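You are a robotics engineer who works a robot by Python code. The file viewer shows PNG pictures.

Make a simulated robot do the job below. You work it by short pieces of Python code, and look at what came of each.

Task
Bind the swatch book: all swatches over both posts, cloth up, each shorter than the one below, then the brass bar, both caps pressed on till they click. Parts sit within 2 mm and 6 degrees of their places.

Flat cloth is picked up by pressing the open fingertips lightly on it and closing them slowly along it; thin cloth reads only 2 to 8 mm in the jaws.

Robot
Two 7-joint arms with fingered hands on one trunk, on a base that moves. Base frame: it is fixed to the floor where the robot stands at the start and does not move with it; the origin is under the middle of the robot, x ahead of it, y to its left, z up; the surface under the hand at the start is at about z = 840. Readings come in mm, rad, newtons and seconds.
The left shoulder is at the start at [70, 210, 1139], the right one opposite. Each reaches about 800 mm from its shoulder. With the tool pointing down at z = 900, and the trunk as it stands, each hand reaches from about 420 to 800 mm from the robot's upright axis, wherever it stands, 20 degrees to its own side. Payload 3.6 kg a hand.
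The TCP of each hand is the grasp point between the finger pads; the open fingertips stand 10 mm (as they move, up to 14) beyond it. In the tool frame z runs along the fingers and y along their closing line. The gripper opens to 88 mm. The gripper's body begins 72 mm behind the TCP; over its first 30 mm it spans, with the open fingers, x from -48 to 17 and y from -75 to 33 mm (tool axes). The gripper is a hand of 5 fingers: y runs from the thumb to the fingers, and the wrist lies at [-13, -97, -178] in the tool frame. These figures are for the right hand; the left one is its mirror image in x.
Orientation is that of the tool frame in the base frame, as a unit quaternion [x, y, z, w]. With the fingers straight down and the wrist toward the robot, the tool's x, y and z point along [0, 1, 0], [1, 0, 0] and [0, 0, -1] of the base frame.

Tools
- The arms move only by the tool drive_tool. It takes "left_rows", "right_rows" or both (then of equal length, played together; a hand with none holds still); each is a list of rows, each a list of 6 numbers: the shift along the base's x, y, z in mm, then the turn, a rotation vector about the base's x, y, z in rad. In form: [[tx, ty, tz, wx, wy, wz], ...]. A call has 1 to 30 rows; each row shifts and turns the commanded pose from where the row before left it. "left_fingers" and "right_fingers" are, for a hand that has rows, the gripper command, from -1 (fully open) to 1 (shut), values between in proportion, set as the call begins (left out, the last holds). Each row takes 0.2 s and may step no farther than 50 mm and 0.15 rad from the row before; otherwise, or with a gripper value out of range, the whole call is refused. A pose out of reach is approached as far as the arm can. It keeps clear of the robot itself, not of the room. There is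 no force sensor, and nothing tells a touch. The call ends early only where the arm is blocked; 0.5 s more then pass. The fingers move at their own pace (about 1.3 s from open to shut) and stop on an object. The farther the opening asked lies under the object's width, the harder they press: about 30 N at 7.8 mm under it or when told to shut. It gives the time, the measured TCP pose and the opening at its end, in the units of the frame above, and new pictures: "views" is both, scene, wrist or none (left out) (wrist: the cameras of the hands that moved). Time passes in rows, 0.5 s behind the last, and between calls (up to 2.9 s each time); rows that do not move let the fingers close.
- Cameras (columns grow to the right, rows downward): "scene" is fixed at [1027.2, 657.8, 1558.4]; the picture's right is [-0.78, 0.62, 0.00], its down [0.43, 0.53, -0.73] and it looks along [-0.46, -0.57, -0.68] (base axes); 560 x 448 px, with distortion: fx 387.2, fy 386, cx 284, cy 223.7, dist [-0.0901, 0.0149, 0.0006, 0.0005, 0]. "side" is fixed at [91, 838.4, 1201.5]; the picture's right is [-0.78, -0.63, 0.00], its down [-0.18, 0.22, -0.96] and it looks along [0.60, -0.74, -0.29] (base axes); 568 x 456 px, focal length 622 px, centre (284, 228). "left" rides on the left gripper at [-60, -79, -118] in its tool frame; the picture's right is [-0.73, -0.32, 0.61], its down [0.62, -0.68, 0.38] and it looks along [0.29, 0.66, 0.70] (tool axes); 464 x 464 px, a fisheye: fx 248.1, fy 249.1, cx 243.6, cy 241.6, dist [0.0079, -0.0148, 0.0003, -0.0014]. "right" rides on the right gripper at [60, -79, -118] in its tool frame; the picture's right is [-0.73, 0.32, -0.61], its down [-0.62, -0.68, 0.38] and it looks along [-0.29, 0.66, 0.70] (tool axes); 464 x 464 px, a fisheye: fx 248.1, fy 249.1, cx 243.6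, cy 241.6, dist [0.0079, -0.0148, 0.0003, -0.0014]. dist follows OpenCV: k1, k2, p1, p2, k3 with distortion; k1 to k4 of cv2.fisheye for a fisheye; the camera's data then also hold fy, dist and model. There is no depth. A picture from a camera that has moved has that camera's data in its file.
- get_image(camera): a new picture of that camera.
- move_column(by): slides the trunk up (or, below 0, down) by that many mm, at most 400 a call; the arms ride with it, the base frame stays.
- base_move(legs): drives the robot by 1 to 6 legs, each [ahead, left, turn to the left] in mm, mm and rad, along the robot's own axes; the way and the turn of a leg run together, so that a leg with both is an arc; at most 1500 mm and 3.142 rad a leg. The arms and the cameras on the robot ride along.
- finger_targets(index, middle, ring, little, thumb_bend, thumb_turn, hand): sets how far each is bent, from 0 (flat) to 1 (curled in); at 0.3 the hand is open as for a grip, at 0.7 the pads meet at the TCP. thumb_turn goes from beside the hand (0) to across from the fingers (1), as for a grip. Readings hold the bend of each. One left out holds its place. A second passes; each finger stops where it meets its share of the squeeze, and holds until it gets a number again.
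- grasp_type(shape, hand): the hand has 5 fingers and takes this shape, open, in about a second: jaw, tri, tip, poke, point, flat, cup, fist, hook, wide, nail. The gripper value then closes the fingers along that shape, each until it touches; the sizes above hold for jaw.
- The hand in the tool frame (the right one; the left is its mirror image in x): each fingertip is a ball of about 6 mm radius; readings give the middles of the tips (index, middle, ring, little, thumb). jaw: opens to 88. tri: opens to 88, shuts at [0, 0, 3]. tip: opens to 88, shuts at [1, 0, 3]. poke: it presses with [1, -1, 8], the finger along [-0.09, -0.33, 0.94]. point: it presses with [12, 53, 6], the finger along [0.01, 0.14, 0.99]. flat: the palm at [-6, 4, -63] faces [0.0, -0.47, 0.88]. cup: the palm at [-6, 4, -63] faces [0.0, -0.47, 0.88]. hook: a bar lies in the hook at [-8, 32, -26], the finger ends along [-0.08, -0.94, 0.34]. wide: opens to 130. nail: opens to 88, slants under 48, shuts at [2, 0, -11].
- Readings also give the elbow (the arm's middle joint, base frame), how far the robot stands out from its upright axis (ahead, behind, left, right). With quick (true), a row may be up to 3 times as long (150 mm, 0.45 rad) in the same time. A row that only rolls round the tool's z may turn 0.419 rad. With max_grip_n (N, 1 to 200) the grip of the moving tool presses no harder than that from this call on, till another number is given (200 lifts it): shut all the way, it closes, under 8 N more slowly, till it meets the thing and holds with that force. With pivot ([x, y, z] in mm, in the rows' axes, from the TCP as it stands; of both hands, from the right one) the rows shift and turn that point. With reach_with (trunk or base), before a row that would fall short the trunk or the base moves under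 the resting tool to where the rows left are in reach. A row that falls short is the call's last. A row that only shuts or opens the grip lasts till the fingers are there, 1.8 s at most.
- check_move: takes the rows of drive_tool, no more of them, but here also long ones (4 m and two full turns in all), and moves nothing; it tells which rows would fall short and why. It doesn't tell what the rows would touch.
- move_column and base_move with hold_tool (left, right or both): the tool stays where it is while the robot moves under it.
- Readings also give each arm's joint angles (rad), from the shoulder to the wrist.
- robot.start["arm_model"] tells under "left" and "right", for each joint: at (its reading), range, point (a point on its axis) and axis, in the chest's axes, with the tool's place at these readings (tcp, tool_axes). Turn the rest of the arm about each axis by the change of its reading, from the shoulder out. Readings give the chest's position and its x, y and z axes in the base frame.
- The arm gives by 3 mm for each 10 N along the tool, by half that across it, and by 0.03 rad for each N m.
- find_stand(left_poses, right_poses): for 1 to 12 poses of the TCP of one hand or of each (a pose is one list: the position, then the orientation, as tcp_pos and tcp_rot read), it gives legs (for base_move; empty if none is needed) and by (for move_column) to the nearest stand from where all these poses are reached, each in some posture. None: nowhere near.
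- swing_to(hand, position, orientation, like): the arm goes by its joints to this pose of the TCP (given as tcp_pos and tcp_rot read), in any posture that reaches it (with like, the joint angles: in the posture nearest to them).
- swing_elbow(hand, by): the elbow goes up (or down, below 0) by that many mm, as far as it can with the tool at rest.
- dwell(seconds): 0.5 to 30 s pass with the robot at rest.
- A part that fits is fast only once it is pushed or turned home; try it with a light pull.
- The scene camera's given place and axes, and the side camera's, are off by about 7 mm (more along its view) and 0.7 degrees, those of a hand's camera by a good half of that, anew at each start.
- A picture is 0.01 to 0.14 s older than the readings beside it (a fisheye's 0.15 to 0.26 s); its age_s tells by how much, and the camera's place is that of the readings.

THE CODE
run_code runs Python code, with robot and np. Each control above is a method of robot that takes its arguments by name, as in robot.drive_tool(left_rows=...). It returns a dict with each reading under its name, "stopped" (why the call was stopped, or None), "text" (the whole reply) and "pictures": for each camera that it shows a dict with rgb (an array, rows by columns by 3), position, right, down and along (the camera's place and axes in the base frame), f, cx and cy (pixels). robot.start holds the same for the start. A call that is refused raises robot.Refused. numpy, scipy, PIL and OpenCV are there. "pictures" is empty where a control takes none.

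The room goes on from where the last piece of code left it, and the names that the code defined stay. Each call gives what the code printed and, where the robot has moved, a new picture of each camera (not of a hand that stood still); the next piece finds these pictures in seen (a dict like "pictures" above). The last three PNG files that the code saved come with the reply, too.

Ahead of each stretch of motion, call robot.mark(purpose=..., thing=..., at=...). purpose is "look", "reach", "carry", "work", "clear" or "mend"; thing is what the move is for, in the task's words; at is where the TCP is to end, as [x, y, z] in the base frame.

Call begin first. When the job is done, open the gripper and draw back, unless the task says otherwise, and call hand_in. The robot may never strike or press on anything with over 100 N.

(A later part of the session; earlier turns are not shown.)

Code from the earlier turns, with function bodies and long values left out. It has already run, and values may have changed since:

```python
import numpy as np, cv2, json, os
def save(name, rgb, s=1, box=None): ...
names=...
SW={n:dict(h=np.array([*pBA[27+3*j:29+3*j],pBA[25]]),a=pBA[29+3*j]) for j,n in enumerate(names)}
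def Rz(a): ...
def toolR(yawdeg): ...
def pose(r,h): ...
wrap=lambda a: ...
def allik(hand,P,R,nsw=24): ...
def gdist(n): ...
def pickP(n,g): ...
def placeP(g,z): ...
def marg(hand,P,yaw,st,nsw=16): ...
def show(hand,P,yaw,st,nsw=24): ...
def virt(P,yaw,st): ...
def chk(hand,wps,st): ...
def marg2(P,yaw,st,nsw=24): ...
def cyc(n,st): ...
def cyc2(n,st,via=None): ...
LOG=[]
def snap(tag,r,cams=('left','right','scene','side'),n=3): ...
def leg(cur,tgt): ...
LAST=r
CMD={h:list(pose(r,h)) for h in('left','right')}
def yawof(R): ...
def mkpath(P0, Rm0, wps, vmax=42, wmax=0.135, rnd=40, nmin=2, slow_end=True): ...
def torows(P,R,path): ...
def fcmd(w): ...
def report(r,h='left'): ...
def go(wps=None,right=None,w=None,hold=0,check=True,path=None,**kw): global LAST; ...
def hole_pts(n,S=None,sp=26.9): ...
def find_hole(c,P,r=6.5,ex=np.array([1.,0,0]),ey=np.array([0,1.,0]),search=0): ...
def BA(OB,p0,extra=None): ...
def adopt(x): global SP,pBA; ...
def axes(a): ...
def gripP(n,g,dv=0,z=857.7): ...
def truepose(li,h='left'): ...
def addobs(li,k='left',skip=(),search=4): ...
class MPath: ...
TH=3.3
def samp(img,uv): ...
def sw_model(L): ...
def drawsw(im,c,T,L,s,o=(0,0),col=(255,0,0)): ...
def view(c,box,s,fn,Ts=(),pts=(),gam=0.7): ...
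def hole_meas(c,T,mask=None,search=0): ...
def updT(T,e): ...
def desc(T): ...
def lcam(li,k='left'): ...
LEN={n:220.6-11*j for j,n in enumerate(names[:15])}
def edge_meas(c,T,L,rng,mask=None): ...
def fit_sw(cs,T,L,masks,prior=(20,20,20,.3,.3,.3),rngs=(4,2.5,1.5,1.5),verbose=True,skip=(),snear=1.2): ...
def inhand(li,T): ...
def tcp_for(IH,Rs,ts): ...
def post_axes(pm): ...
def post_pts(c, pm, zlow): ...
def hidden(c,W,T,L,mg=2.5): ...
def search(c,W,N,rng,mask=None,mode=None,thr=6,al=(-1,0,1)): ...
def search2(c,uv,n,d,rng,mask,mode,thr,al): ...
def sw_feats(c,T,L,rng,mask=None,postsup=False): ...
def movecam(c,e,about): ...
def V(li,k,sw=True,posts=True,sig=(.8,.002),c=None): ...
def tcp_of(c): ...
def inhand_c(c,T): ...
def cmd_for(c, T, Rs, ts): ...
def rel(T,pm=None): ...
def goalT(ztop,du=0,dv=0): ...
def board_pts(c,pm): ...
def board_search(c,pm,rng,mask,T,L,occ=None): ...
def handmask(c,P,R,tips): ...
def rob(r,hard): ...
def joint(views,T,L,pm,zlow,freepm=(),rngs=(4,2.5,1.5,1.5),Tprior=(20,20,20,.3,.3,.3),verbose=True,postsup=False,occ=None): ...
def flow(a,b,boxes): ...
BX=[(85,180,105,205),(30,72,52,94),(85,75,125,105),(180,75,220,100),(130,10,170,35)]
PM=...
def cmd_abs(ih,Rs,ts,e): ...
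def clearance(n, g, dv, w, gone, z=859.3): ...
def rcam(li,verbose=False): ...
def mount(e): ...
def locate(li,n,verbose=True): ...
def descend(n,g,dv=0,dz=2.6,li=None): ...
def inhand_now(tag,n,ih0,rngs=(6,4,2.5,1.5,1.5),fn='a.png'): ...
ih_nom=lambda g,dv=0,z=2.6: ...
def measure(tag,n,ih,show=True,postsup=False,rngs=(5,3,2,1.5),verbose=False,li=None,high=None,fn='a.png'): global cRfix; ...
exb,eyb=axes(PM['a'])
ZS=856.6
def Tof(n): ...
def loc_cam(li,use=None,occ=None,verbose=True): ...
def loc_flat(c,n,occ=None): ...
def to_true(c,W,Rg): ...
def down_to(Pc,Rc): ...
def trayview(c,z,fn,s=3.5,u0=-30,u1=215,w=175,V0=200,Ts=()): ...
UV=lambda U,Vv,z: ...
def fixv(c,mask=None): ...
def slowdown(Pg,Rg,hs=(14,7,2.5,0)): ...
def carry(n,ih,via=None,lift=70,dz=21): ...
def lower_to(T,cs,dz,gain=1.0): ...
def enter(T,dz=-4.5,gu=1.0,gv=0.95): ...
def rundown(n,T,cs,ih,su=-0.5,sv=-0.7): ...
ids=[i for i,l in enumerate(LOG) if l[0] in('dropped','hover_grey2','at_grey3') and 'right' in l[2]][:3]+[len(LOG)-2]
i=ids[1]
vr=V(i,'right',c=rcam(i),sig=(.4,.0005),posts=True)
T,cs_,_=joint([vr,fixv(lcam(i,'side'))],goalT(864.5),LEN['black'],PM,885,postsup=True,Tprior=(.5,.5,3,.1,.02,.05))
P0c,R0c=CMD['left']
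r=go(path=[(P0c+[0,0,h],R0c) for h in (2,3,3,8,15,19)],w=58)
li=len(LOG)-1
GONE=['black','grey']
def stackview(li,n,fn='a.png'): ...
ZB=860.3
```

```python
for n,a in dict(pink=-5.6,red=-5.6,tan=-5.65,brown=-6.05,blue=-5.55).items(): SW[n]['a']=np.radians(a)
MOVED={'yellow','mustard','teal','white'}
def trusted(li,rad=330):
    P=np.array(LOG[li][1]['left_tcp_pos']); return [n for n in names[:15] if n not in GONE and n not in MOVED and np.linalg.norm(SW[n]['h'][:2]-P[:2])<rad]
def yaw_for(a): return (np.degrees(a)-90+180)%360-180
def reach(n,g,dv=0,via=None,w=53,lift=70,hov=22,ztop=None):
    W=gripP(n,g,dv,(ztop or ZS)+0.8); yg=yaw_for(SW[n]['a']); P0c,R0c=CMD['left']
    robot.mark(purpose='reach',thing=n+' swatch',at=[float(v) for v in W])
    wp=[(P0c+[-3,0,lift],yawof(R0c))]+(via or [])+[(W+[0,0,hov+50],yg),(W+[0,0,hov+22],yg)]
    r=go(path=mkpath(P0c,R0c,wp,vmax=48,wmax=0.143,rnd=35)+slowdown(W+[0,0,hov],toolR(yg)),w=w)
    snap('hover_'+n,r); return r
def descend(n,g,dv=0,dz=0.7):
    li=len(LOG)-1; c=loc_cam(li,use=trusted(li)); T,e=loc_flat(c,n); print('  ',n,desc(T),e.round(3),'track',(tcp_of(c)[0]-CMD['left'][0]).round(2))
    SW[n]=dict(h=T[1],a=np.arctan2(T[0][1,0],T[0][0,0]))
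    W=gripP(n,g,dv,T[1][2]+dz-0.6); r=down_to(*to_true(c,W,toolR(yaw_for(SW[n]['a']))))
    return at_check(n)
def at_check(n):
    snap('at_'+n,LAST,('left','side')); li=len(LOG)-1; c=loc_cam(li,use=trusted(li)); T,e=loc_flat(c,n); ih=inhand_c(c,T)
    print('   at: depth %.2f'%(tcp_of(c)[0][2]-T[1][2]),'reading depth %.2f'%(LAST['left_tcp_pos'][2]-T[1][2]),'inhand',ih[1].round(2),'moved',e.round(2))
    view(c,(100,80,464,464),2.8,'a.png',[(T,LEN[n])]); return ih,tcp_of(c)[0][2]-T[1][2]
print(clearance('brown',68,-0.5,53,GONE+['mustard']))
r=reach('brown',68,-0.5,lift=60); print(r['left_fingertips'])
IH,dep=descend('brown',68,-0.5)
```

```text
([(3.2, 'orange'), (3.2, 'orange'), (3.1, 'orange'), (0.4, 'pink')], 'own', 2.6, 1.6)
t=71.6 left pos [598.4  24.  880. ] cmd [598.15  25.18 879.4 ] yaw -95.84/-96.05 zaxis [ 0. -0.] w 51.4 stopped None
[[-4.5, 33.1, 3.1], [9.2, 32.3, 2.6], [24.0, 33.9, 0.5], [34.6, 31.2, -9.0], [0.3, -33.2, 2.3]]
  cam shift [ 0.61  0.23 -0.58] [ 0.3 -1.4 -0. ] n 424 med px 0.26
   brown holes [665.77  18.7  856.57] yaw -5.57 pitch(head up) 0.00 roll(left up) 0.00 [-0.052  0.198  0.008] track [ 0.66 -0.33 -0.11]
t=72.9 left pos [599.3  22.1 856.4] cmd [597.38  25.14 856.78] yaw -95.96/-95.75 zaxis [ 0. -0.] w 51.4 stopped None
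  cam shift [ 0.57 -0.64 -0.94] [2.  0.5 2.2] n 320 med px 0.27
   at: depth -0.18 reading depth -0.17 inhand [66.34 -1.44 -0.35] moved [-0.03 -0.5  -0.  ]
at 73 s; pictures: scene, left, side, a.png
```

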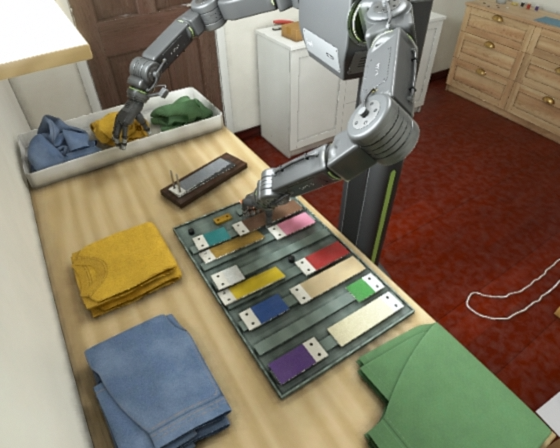

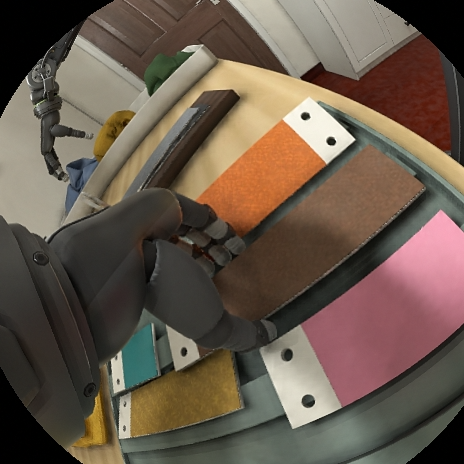

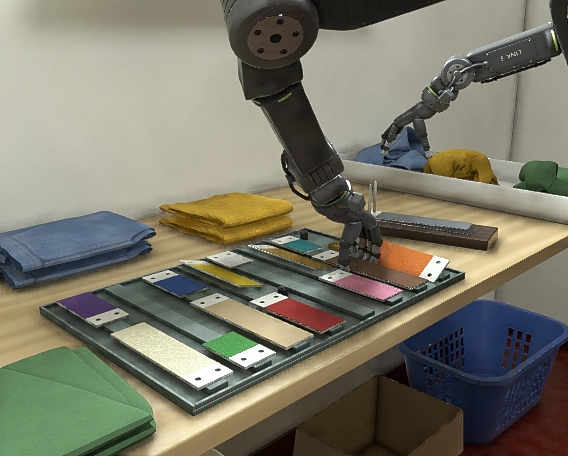

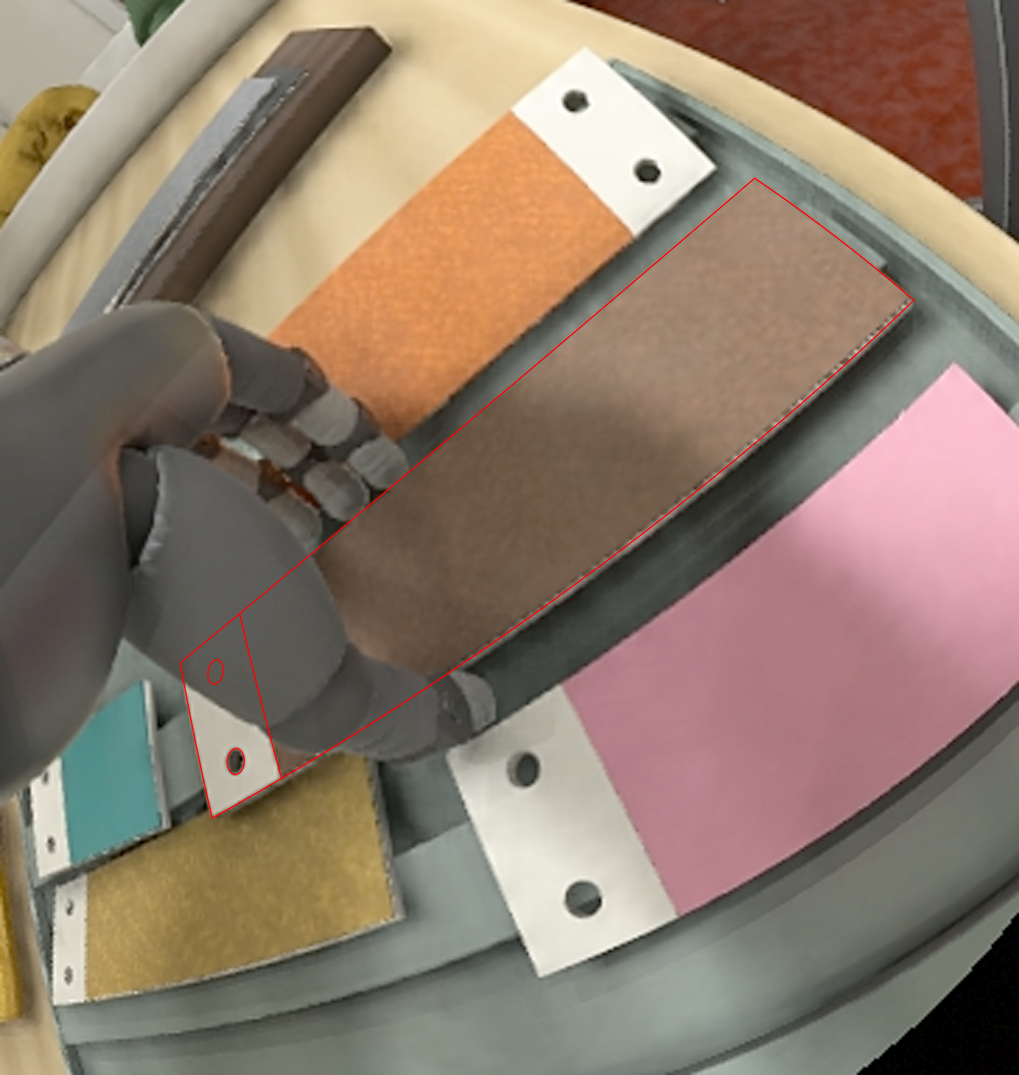

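```python
def closeon(n,ih,w=40,F=12,fn='a.png'):
    go([],w=w,hold=1,check=False,max_grip_n=F)
    g=ih[1][0]; return inhand_now('grip_'+n,n,(Rz(-0.03)@np.diag([1.,-1,-1]),np.array([g,-0.03*g,-0.5])),rngs=(5,3,2,1.5),fn=fn)
IH=closeon('brown',IH)
view(lcam(len(LOG)-1,'side'),(310,215,480,305),7,'b.png')
```

```text
t=74.2 left pos [599.4  22.2 856.6] cmd [597.38  25.14 856.78] yaw -95.84/-95.75 zaxis [ 0. -0.] w 39.1 stopped None
grip_brown inhand [63.98 -1.25 -3.96] yaw,pitch,roll [-1.59 -0.41  5.44] at grip y,z [ 0.53 -3.5 ] tips [[-5.2, 27.3, 2.6], [9.0, 24.8, 3.3], [23.0, 28.4, 0.5], [35.8, 25.4, -9.6], [-0.7, -25.3, 1.8]] 39.1
at 74 s; pictures: scene, left, side, a.png, b.png
```

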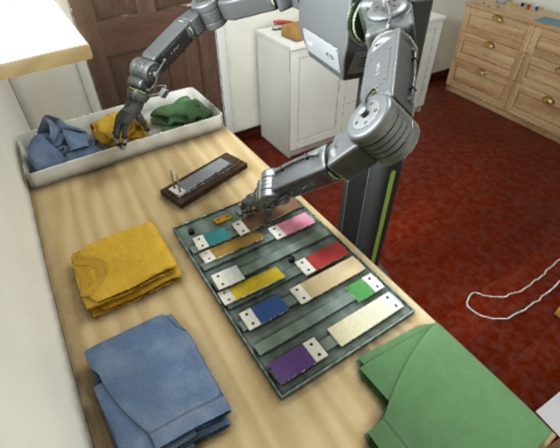

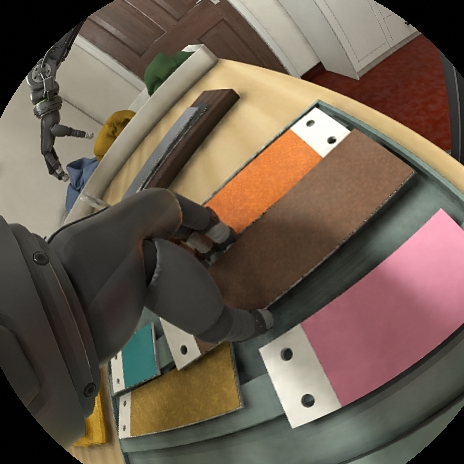

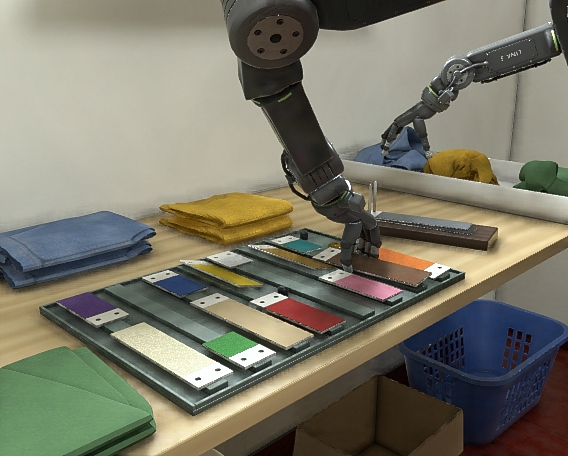

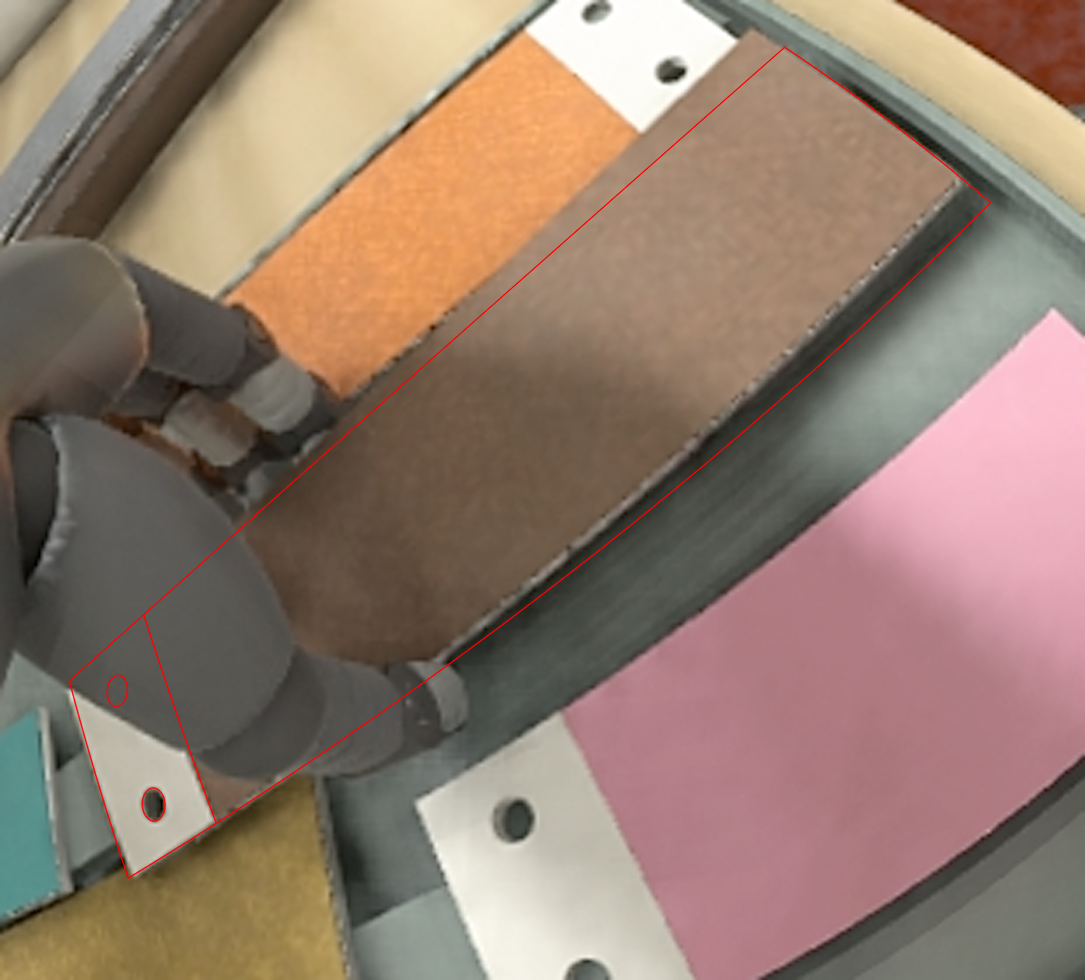

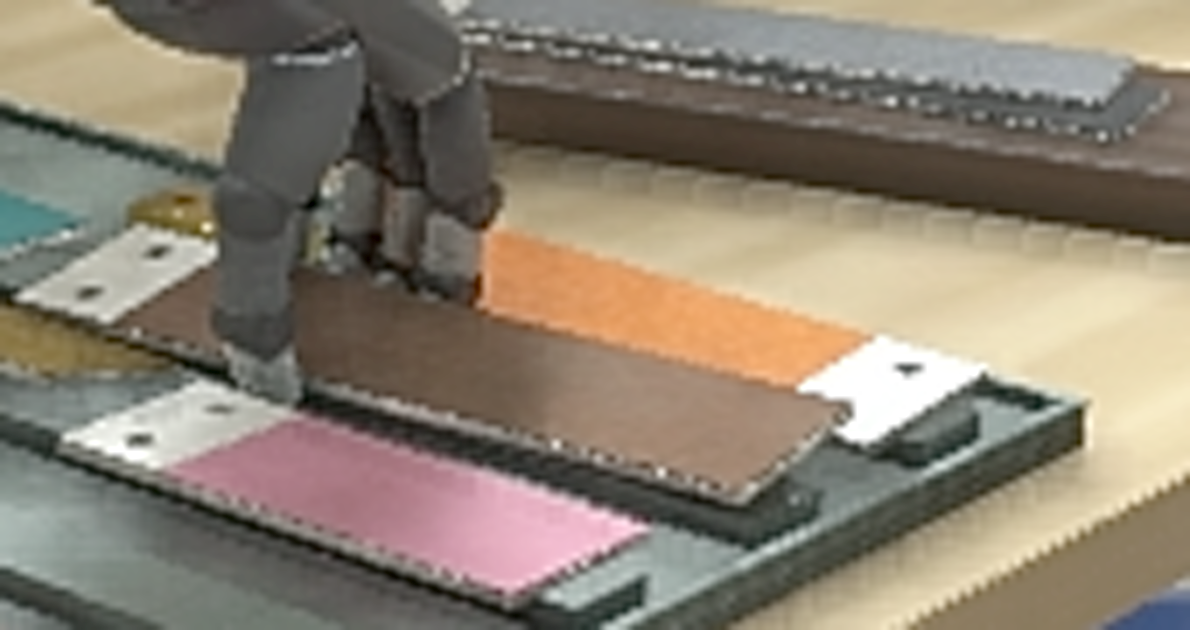

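```python
robot.mark(purpose='mend',thing='brown swatch, crooked in the grip',at=[599,22,858.4])
P0c,R0c=CMD['left']; s=1.2*axes(SW['brown']['a'])[1]
r=go(path=[(P0c+k*s+[0,0,h],R0c) for h,k in ((0,0),(0,0),(6,1),(4,1),(2.0,1))],w=50); print(r['left_fingertips'])
snap('at_brown2',r); li=len(LOG)-1; MOVED|={'orange','brown'}
c=loc_cam(li,use=['pink','red']); print(tcp_of(c)[0])
SW['brown']['a']+=0.03; SW['brown']['h']=SW['brown']['h']+[0,1,0]
T,e=loc_flat(c,'brown'); SW['brown']=dict(h=T[1],a=np.arctan2(T[0][1,0],T[0][0,0])); T,e=loc_flat(c,'brown'); print(desc(T),inhand_c(c,T)[1])
view(c,(100,80,464,464),2.8,'a.png',[(T,LEN['brown'])]); view(lcam(li,'side'),(310,215,480,305),7,'b.png')
```

```text
t=76.7 left pos [598.5  25.1 858.5] cmd [597.5   26.33 858.78] yaw -95.84/-95.75 zaxis [ 0. -0.] w 50.9 stopped None
[[-5.4, 31.2, 2.7], [9.8, 30.9, 3.5], [23.3, 32.5, -0.9], [35.6, 33.1, -11.4], [-0.5, -31.5, 3.0]]
  cam shift [-0.1   0.29  0.39] [ 0.  -0.2  0.5] n 172 med px 0.1
[598.192  26.095 859.024]
holes [666.34  20.06 856.57] yaw -3.28 pitch(head up) 0.00 roll(left up) 0.00 [68.405 -0.981  2.409]
at 77 s; pictures: scene, left, side, a.png, b.png
```

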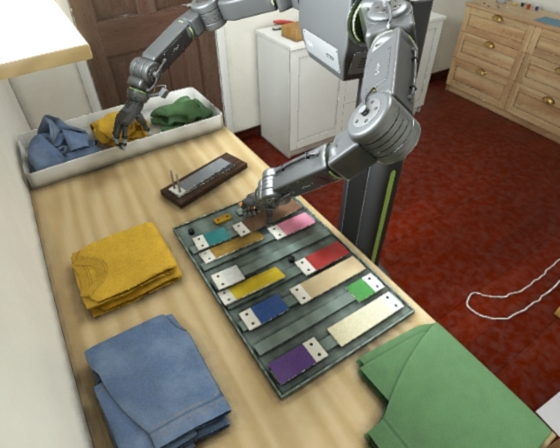

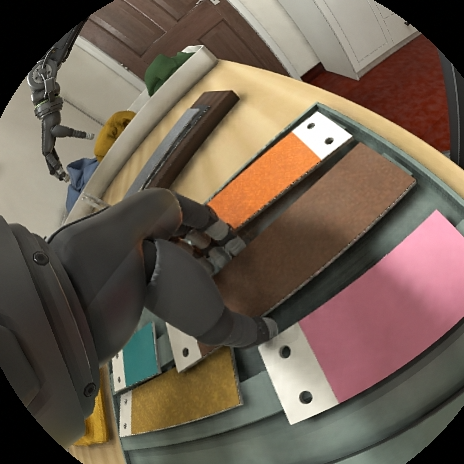

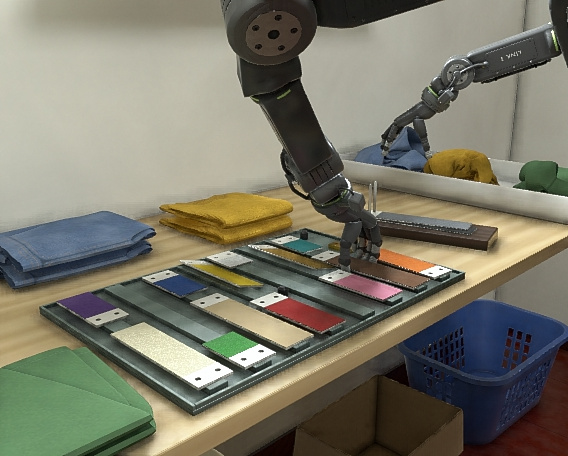

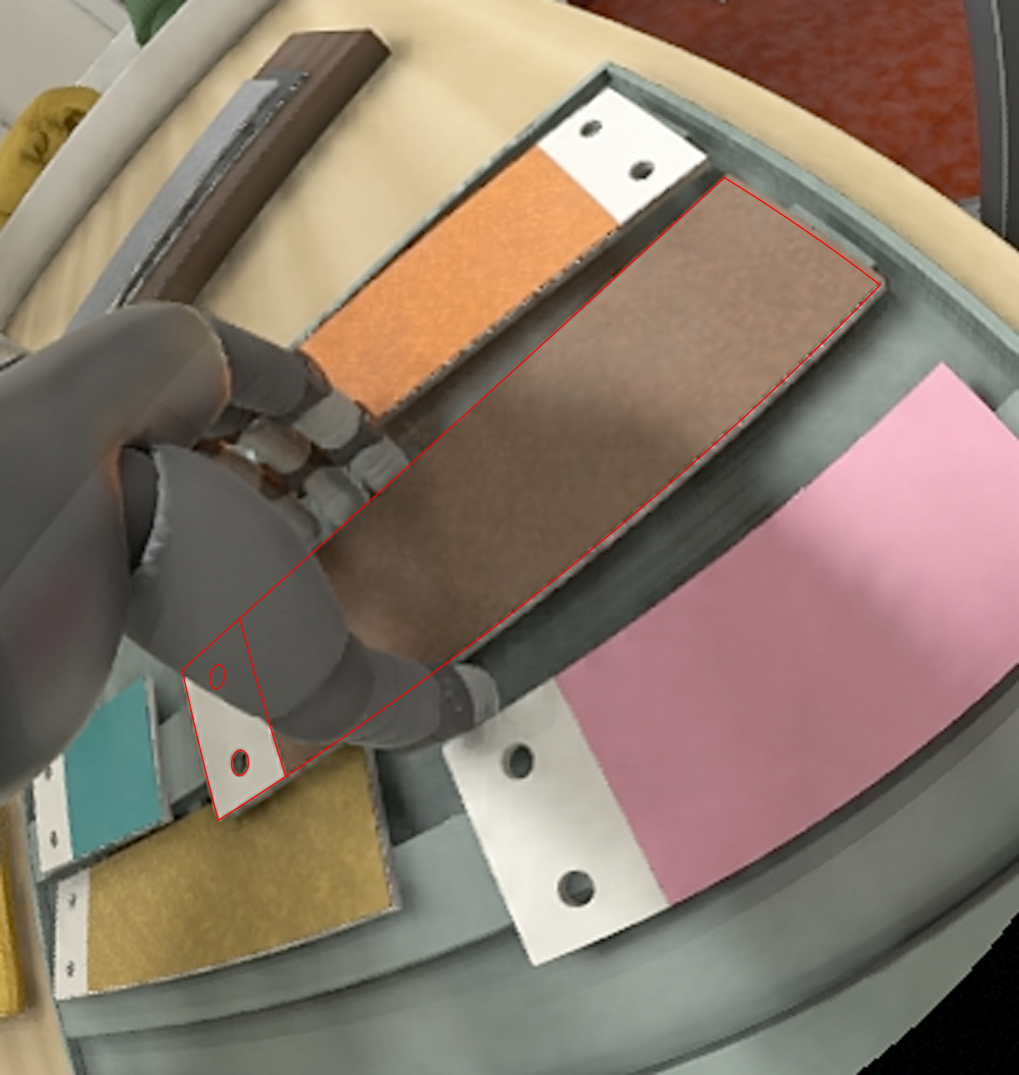

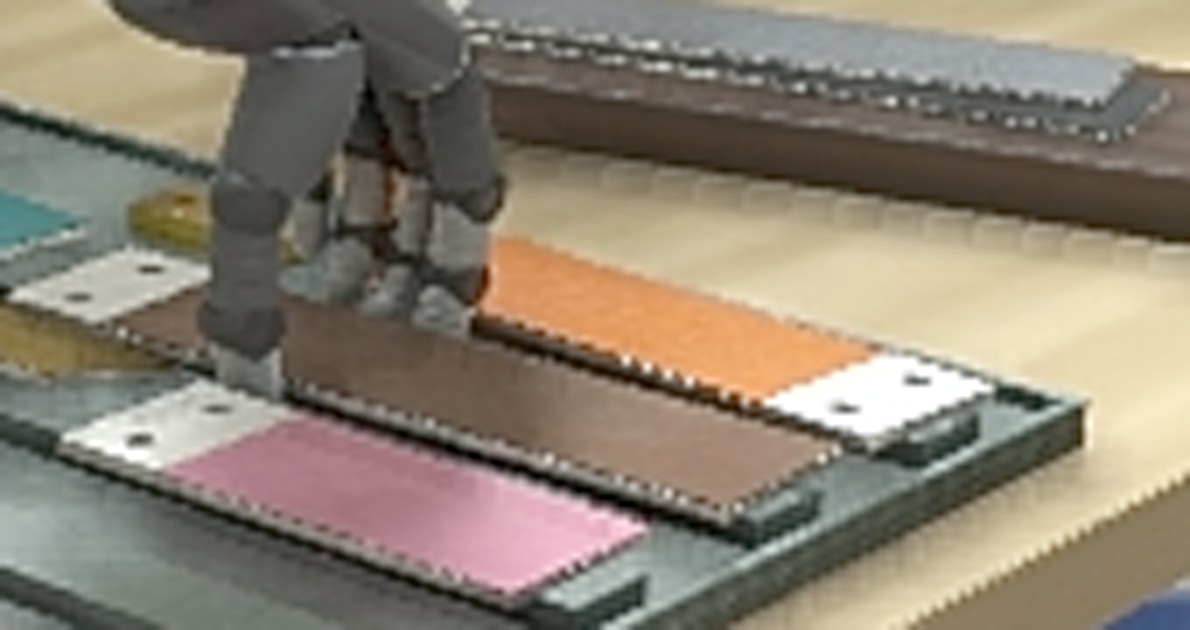

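```python
P0c,R0c=CMD['left']
r=go(path=[(P0c-[0,0,0.6],R0c)],check=False)
IH=closeon('brown',inhand_c(c,T)); MOVED-={'brown'}
```

```text
t=76.9 left pos [598.4  25.1 858.6] cmd [597.5   26.33 858.18] yaw -95.84/-95.75 zaxis [ 0. -0.] w 50.9 stopped None
t=78.2 left pos [598.7  24.8 858.4] cmd [597.5   26.33 858.18] yaw -95.84/-95.75 zaxis [ 0. -0.] w 42.2 stopped None
grip_brown inhand [66.18 -4.08 -0.4 ] yaw,pitch,roll [-3.82 -0.11 -1.71] at grip y,z [ 0.34 -0.27] tips [[-4.4, 27.5, 3.2], [8.9, 26.9, 3.5], [23.3, 26.8, -0.4], [35.3, 23.7, -9.8], [-0.9, -28.1, 1.4]] 42.2
at 78 s; pictures: scene, left, side, a.png
```

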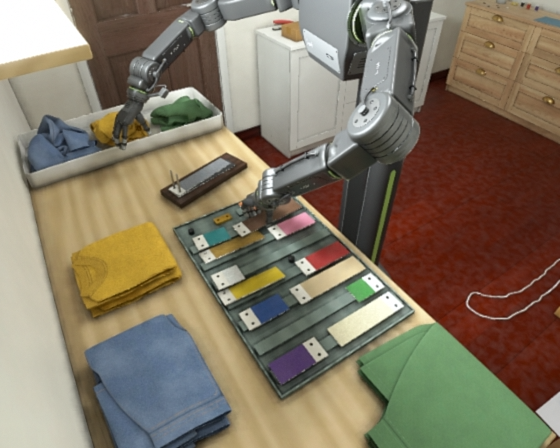

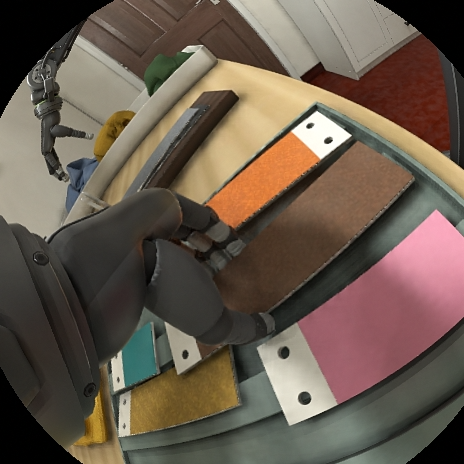

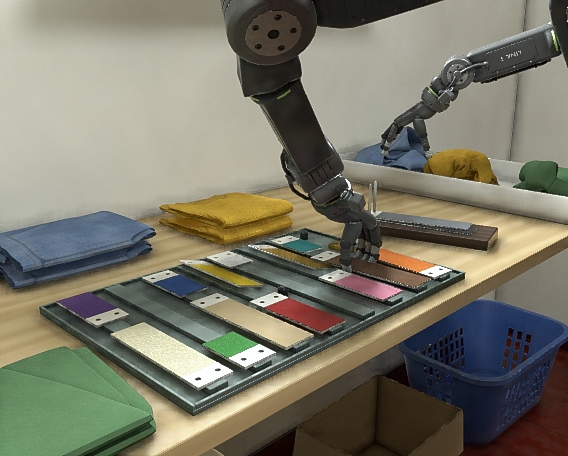

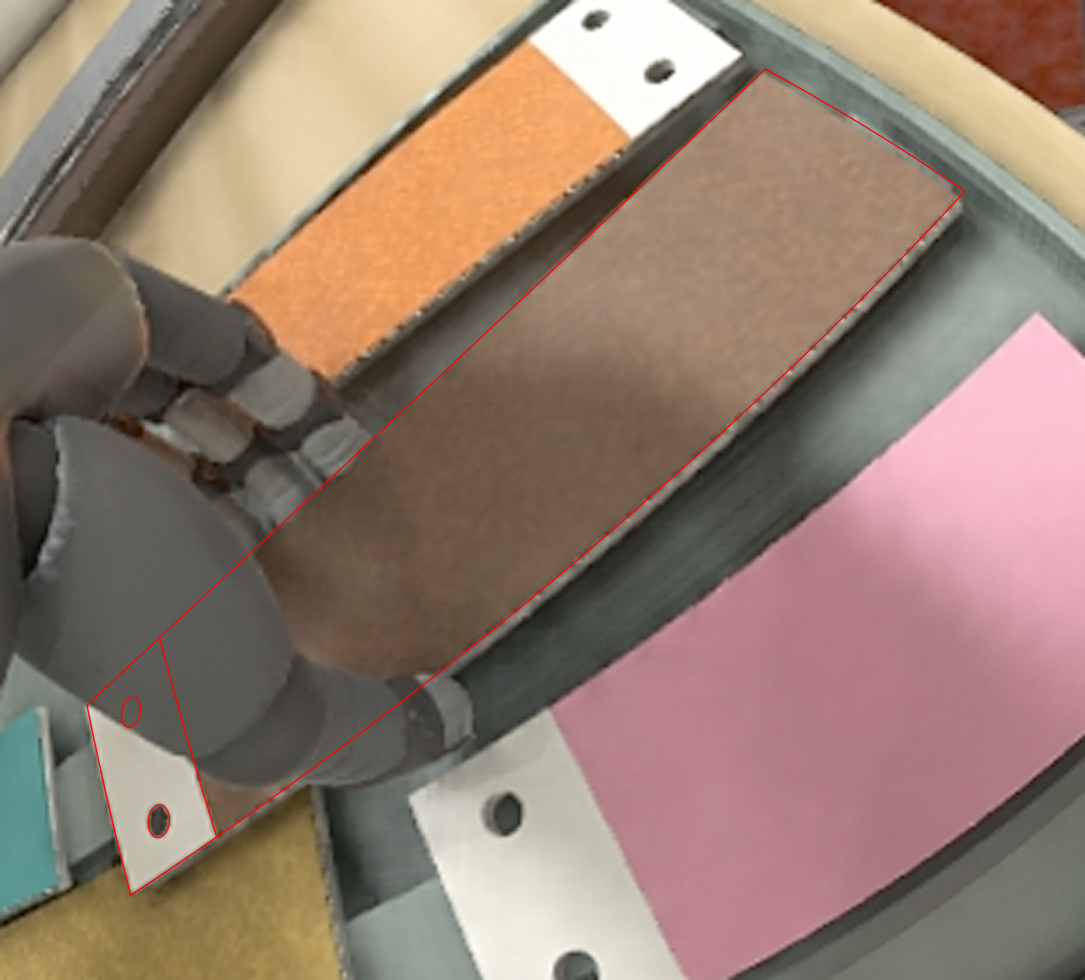

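```python
ED=np.array([1.6,0.2,-0.5,0.,0.,2.])
r=carry('brown',IH,lift=85)
T,cs,IH=measure('high','brown',IH,verbose=True,fn='b.png')
assert abs(rel(T)[:2]).max()<6 and 14<rel(T)[2]<28 and abs(rel(T)[3:]).max()<5
r=lower_to(T,cs,4.8)
T,cs,IH=measure('low','brown',IH,verbose=True)
```

```text
t=82.5 left pos [ 660.2 -233.6  952.9] cmd [ 659.8  -233.16  954.62] yaw -83.23/-83.41 zaxis [-0.    -0.028] w 42.0 stopped None
  view 0 shift [ 0.66  0.65 -1.19] [-0.   1.9 -0.9] {0: (47, -0.13), 1: (39, 0.05), 2: (21, 0.04), 3: (5, -0.06), 4: (22, -0.08), 5: (16, 0.06), 6: (57, 0.18)} posts  board (36, 0.09)
  view 1 shift [-0.01 -0.13 -0.17] [-0.1 -0.1 -0. ] {1: (2, -0.14), 2: (20, 0.03), 3: (3, -0.1), 5: (17, 0.01), 7: (14, -0.12)} posts (47, 0.2) board 
  sigma [0.19 0.23 0.23] [0.17 0.12 0.11] {}
high rel [du dv dz yaw pitch roll] [ 0.68 -0.36 18.44  0.09 -0.32 -0.11] | track [ 0.91 -0.22 -1.86  0.13  6.18  2.82] | inhand [67.63 -4.06  0.4 ] [-3.86 -0.14 -1.53]
t=83.8 left pos [ 660.8 -234.5  939.6] cmd [ 659.04 -232.83  940.61] yaw -83.47/-83.50 zaxis [ 0.008 -0.03 ] w 42.4 stopped None
  view 0 shift [ 0.04  1.2  -0.74] [-0.8  2.2  0.5] {0: (47, -0.08), 1: (39, 0.05), 2: (21, 0.0), 3: (5, -0.1), 4: (22, -0.07), 5: (15, 0.16), 6: (56, 0.18)} posts  board (44, 0.1)
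  view 1 shift [-0.09 -0.01 -0.05] [-0.   0.   0.1] {1: (2, -0.19), 2: (21, -0.01), 3: (3, -0.1), 5: (17, 0.03), 7: (13, 0.09)} posts  board 
  sigma [0.18 0.17 0.18] [0.16 0.12 0.1 ] {}
low rel [du dv dz yaw pitch roll] [ 0.53 -1.01  6.96 -0.91  0.63 -0.54] | track [ 1.16 -0.19 -0.65  0.03  2.58  2.74] | inhand [67.97 -3.09 -0.29] [-2.95 -0.55 -1.03]
at 84 s; pictures: scene, left, side, b.png, a.png
```

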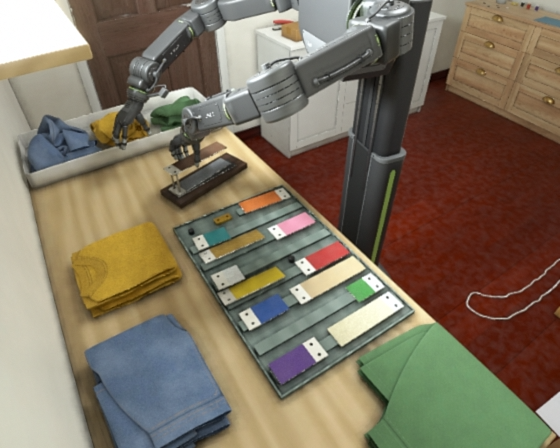

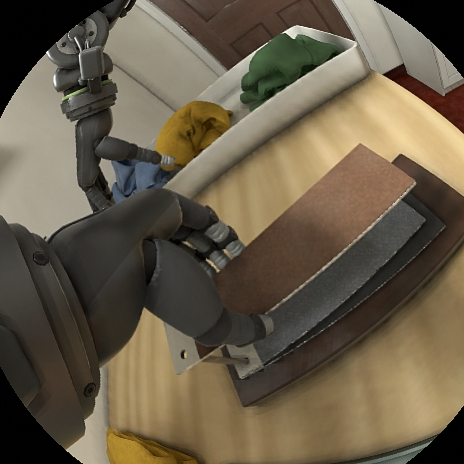

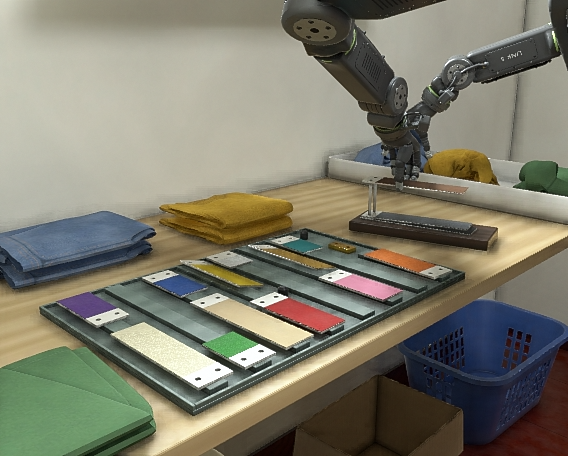

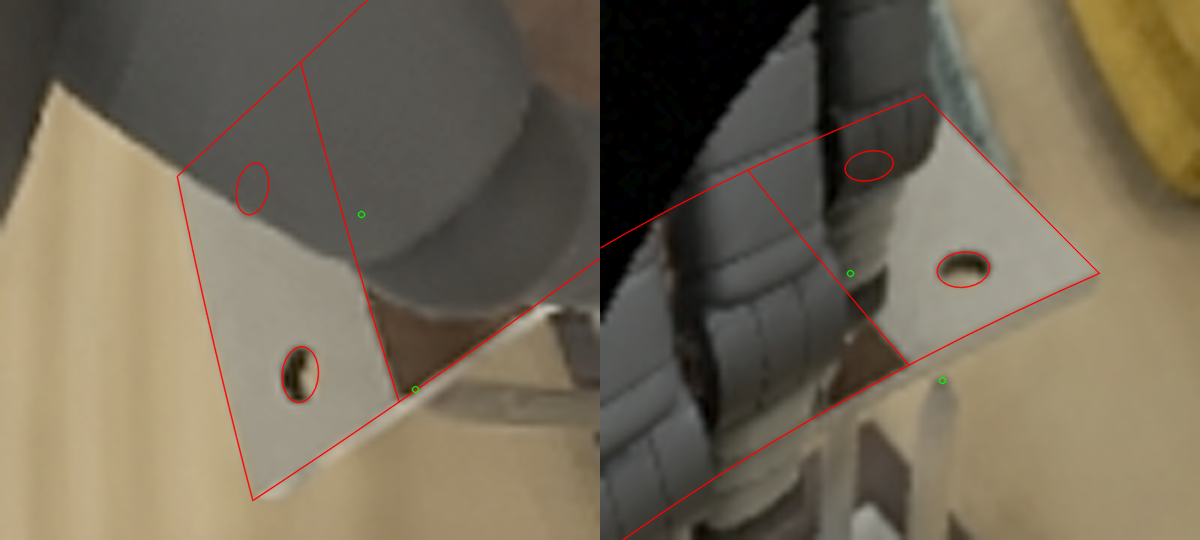

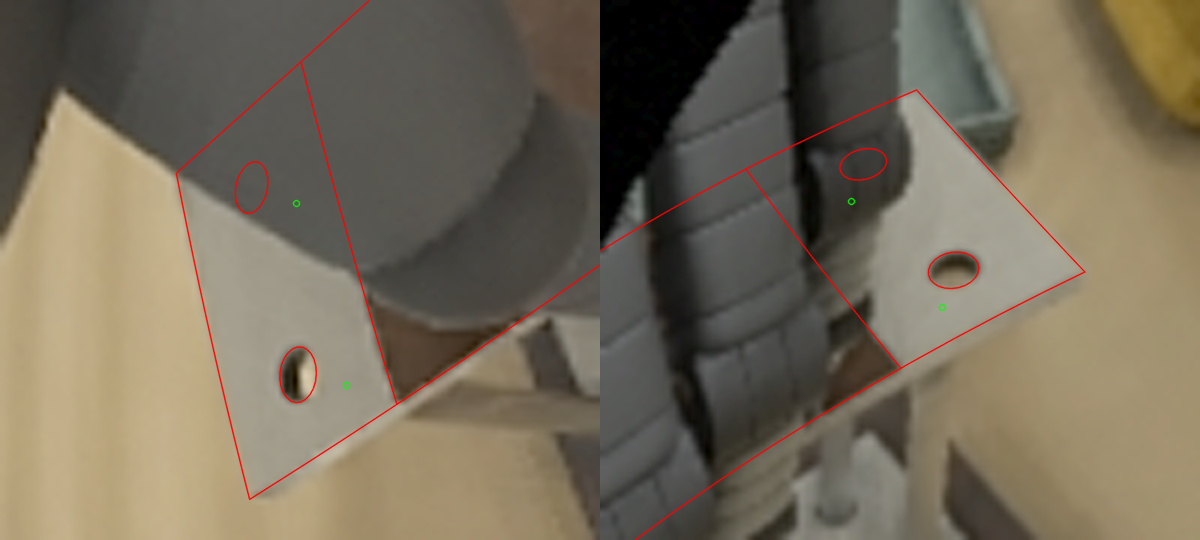

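```python
def rundown(n,T,cs,ih,su=-0.4,sv=0.,gap=0.5):
    j=names.index(n); P,R=tcp_of(cs[0]); Rm=CMD['left'][1]
    low=min((P+R@np.array(t))[2] for t in LAST['left_fingertips'])-6.8
    h=low-(ZB+TH*j+gap); e=rel(T); P0c,R0c=CMD['left']; print('down by',round(h,1))
    return go([(P0c+su*exb+(sv-.5*e[1])*eyb-[0,0,h],R0c)],vmax=13)
def threaded(T,ih,ih_before):
    e=rel(T); return e[2]<-2.5 and abs(e[0])<1.1 and abs(e[1])<1.3 and abs(e[4])<4 and abs(e[5])<5
r=enter(T); IHb=IH
T,cs,IH=measure('in','brown',IH,postsup=True,fn='b.png')
assert threaded(T,IH,IHb)
r=rundown('brown',T,cs,IH)
T,cs,IH=measure('down','brown',IH,postsup=True); print(r['left_fingertips'])
```

```text
t=85.0 left pos [ 659.7 -234.   929.7] cmd [ 658.34 -231.98  929.15] yaw -83.47/-83.50 zaxis [ 0.008 -0.03 ] w 42.4 stopped None
in rel [du dv dz yaw pitch roll] [ 0.24 -0.84  0.88 -0.68  4.35 -0.43] | track [ 2.24 -0.98  0.57 -1.72  2.33  3.95] | inhand [67.3  -3.02 -4.45] [-2.99 -4.27 -1.24]
Traceback (most recent call last):
  File "code63", line 11, in <module>
    assert threaded(T,IH,IHb)
           ~~~~~~~~^^^^^^^^^^
AssertionError
at 85 s; pictures: scene, left, side, b.png
```

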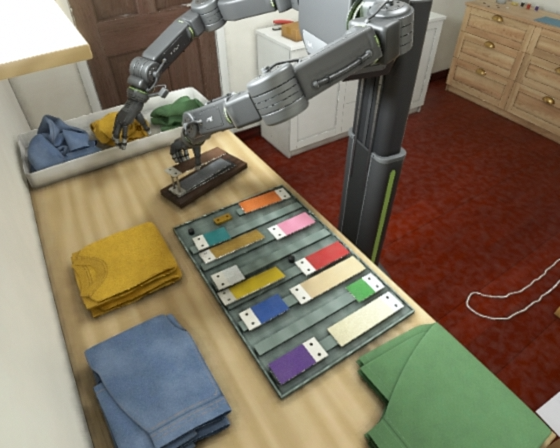

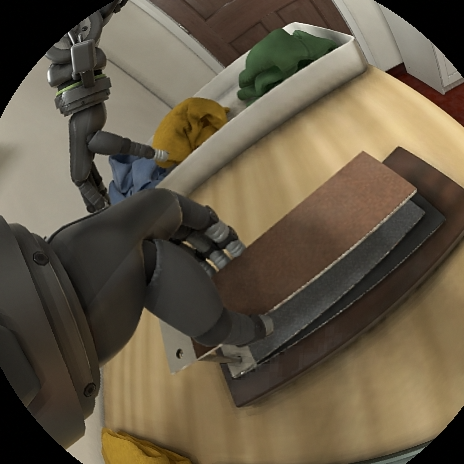

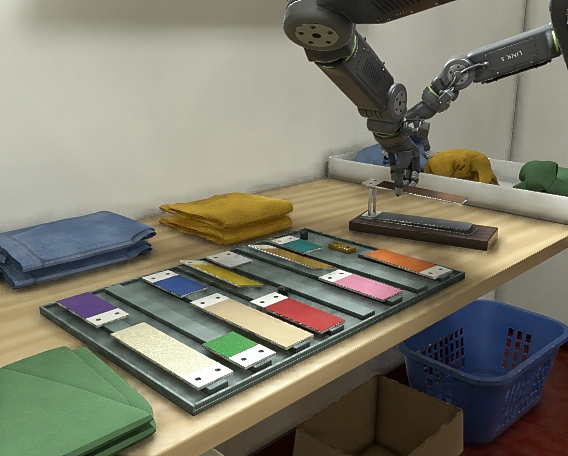

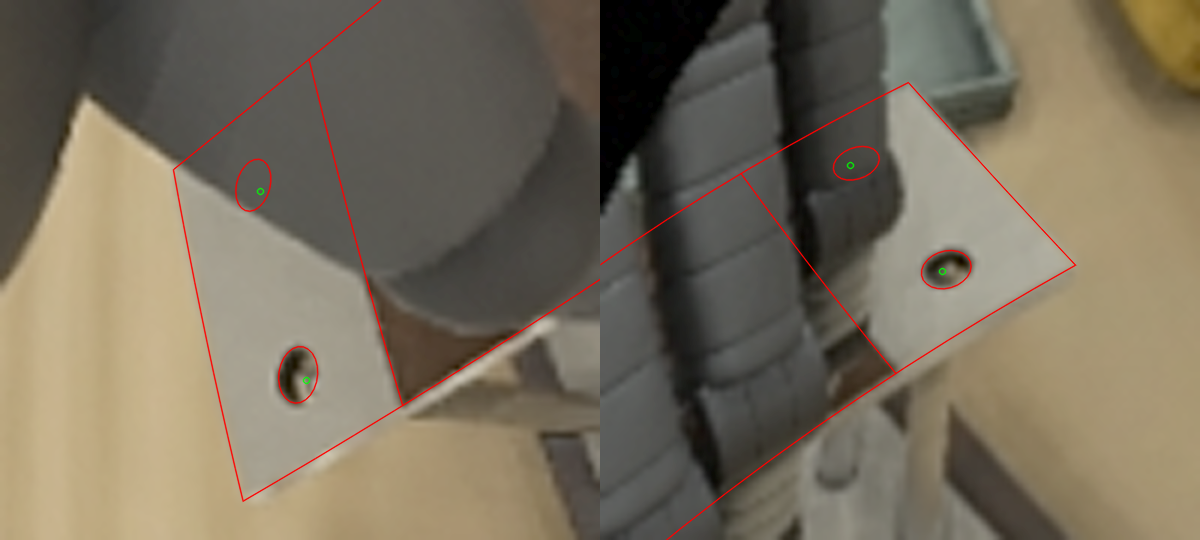

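```python
li=len(LOG)-1
for i in (6,27,li-2,li-1): print(i,LOG[i][0],flow(LOG[i][2]['right']['rgb'],LOG[li][2]['right']['rgb'],BX).round(2).tolist())
W,N=post_pts(cs[1],PM,875)
a=view(cs[1],(20,105,100,215),10,None,[(T,LEN['brown'])],W); b=view(cs[1],(20,105,100,215),10,None); save('a.png',np.concatenate([a,b],1))
W,N=post_pts(cs[0],PM,875)
view(cs[0],(150,310,270,410),10,'b.png',[(T,LEN['brown'])],np.r_[W,board_pts(cs[0],PM)[0]])
```

```text
6 pre_black [[-0.21, 0.03, 0.99], [nan, nan, 0.0], [-0.06, 0.07, 0.93], [-0.12, -0.05, 0.99], [-0.04, 0.03, 1.0]]
27 high [[0.01, 0.02, 1.0], [nan, nan, 0.0], [0.08, 0.05, 0.99], [-0.09, -0.04, 1.0], [-0.02, 0.01, 1.0]]
37 high [[-0.02, -0.05, 1.0], [nan, nan, 0.0], [-0.0, 0.02, 0.99], [-0.07, -0.02, 0.99], [-0.08, 0.01, 1.0]]
38 low [[0.02, -0.05, 1.0], [nan, nan, 0.0], [0.05, 0.01, 1.0], [-0.06, -0.02, 1.0], [-0.09, 0.02, 1.0]]
at 85 s; pictures: a.png, b.png
```

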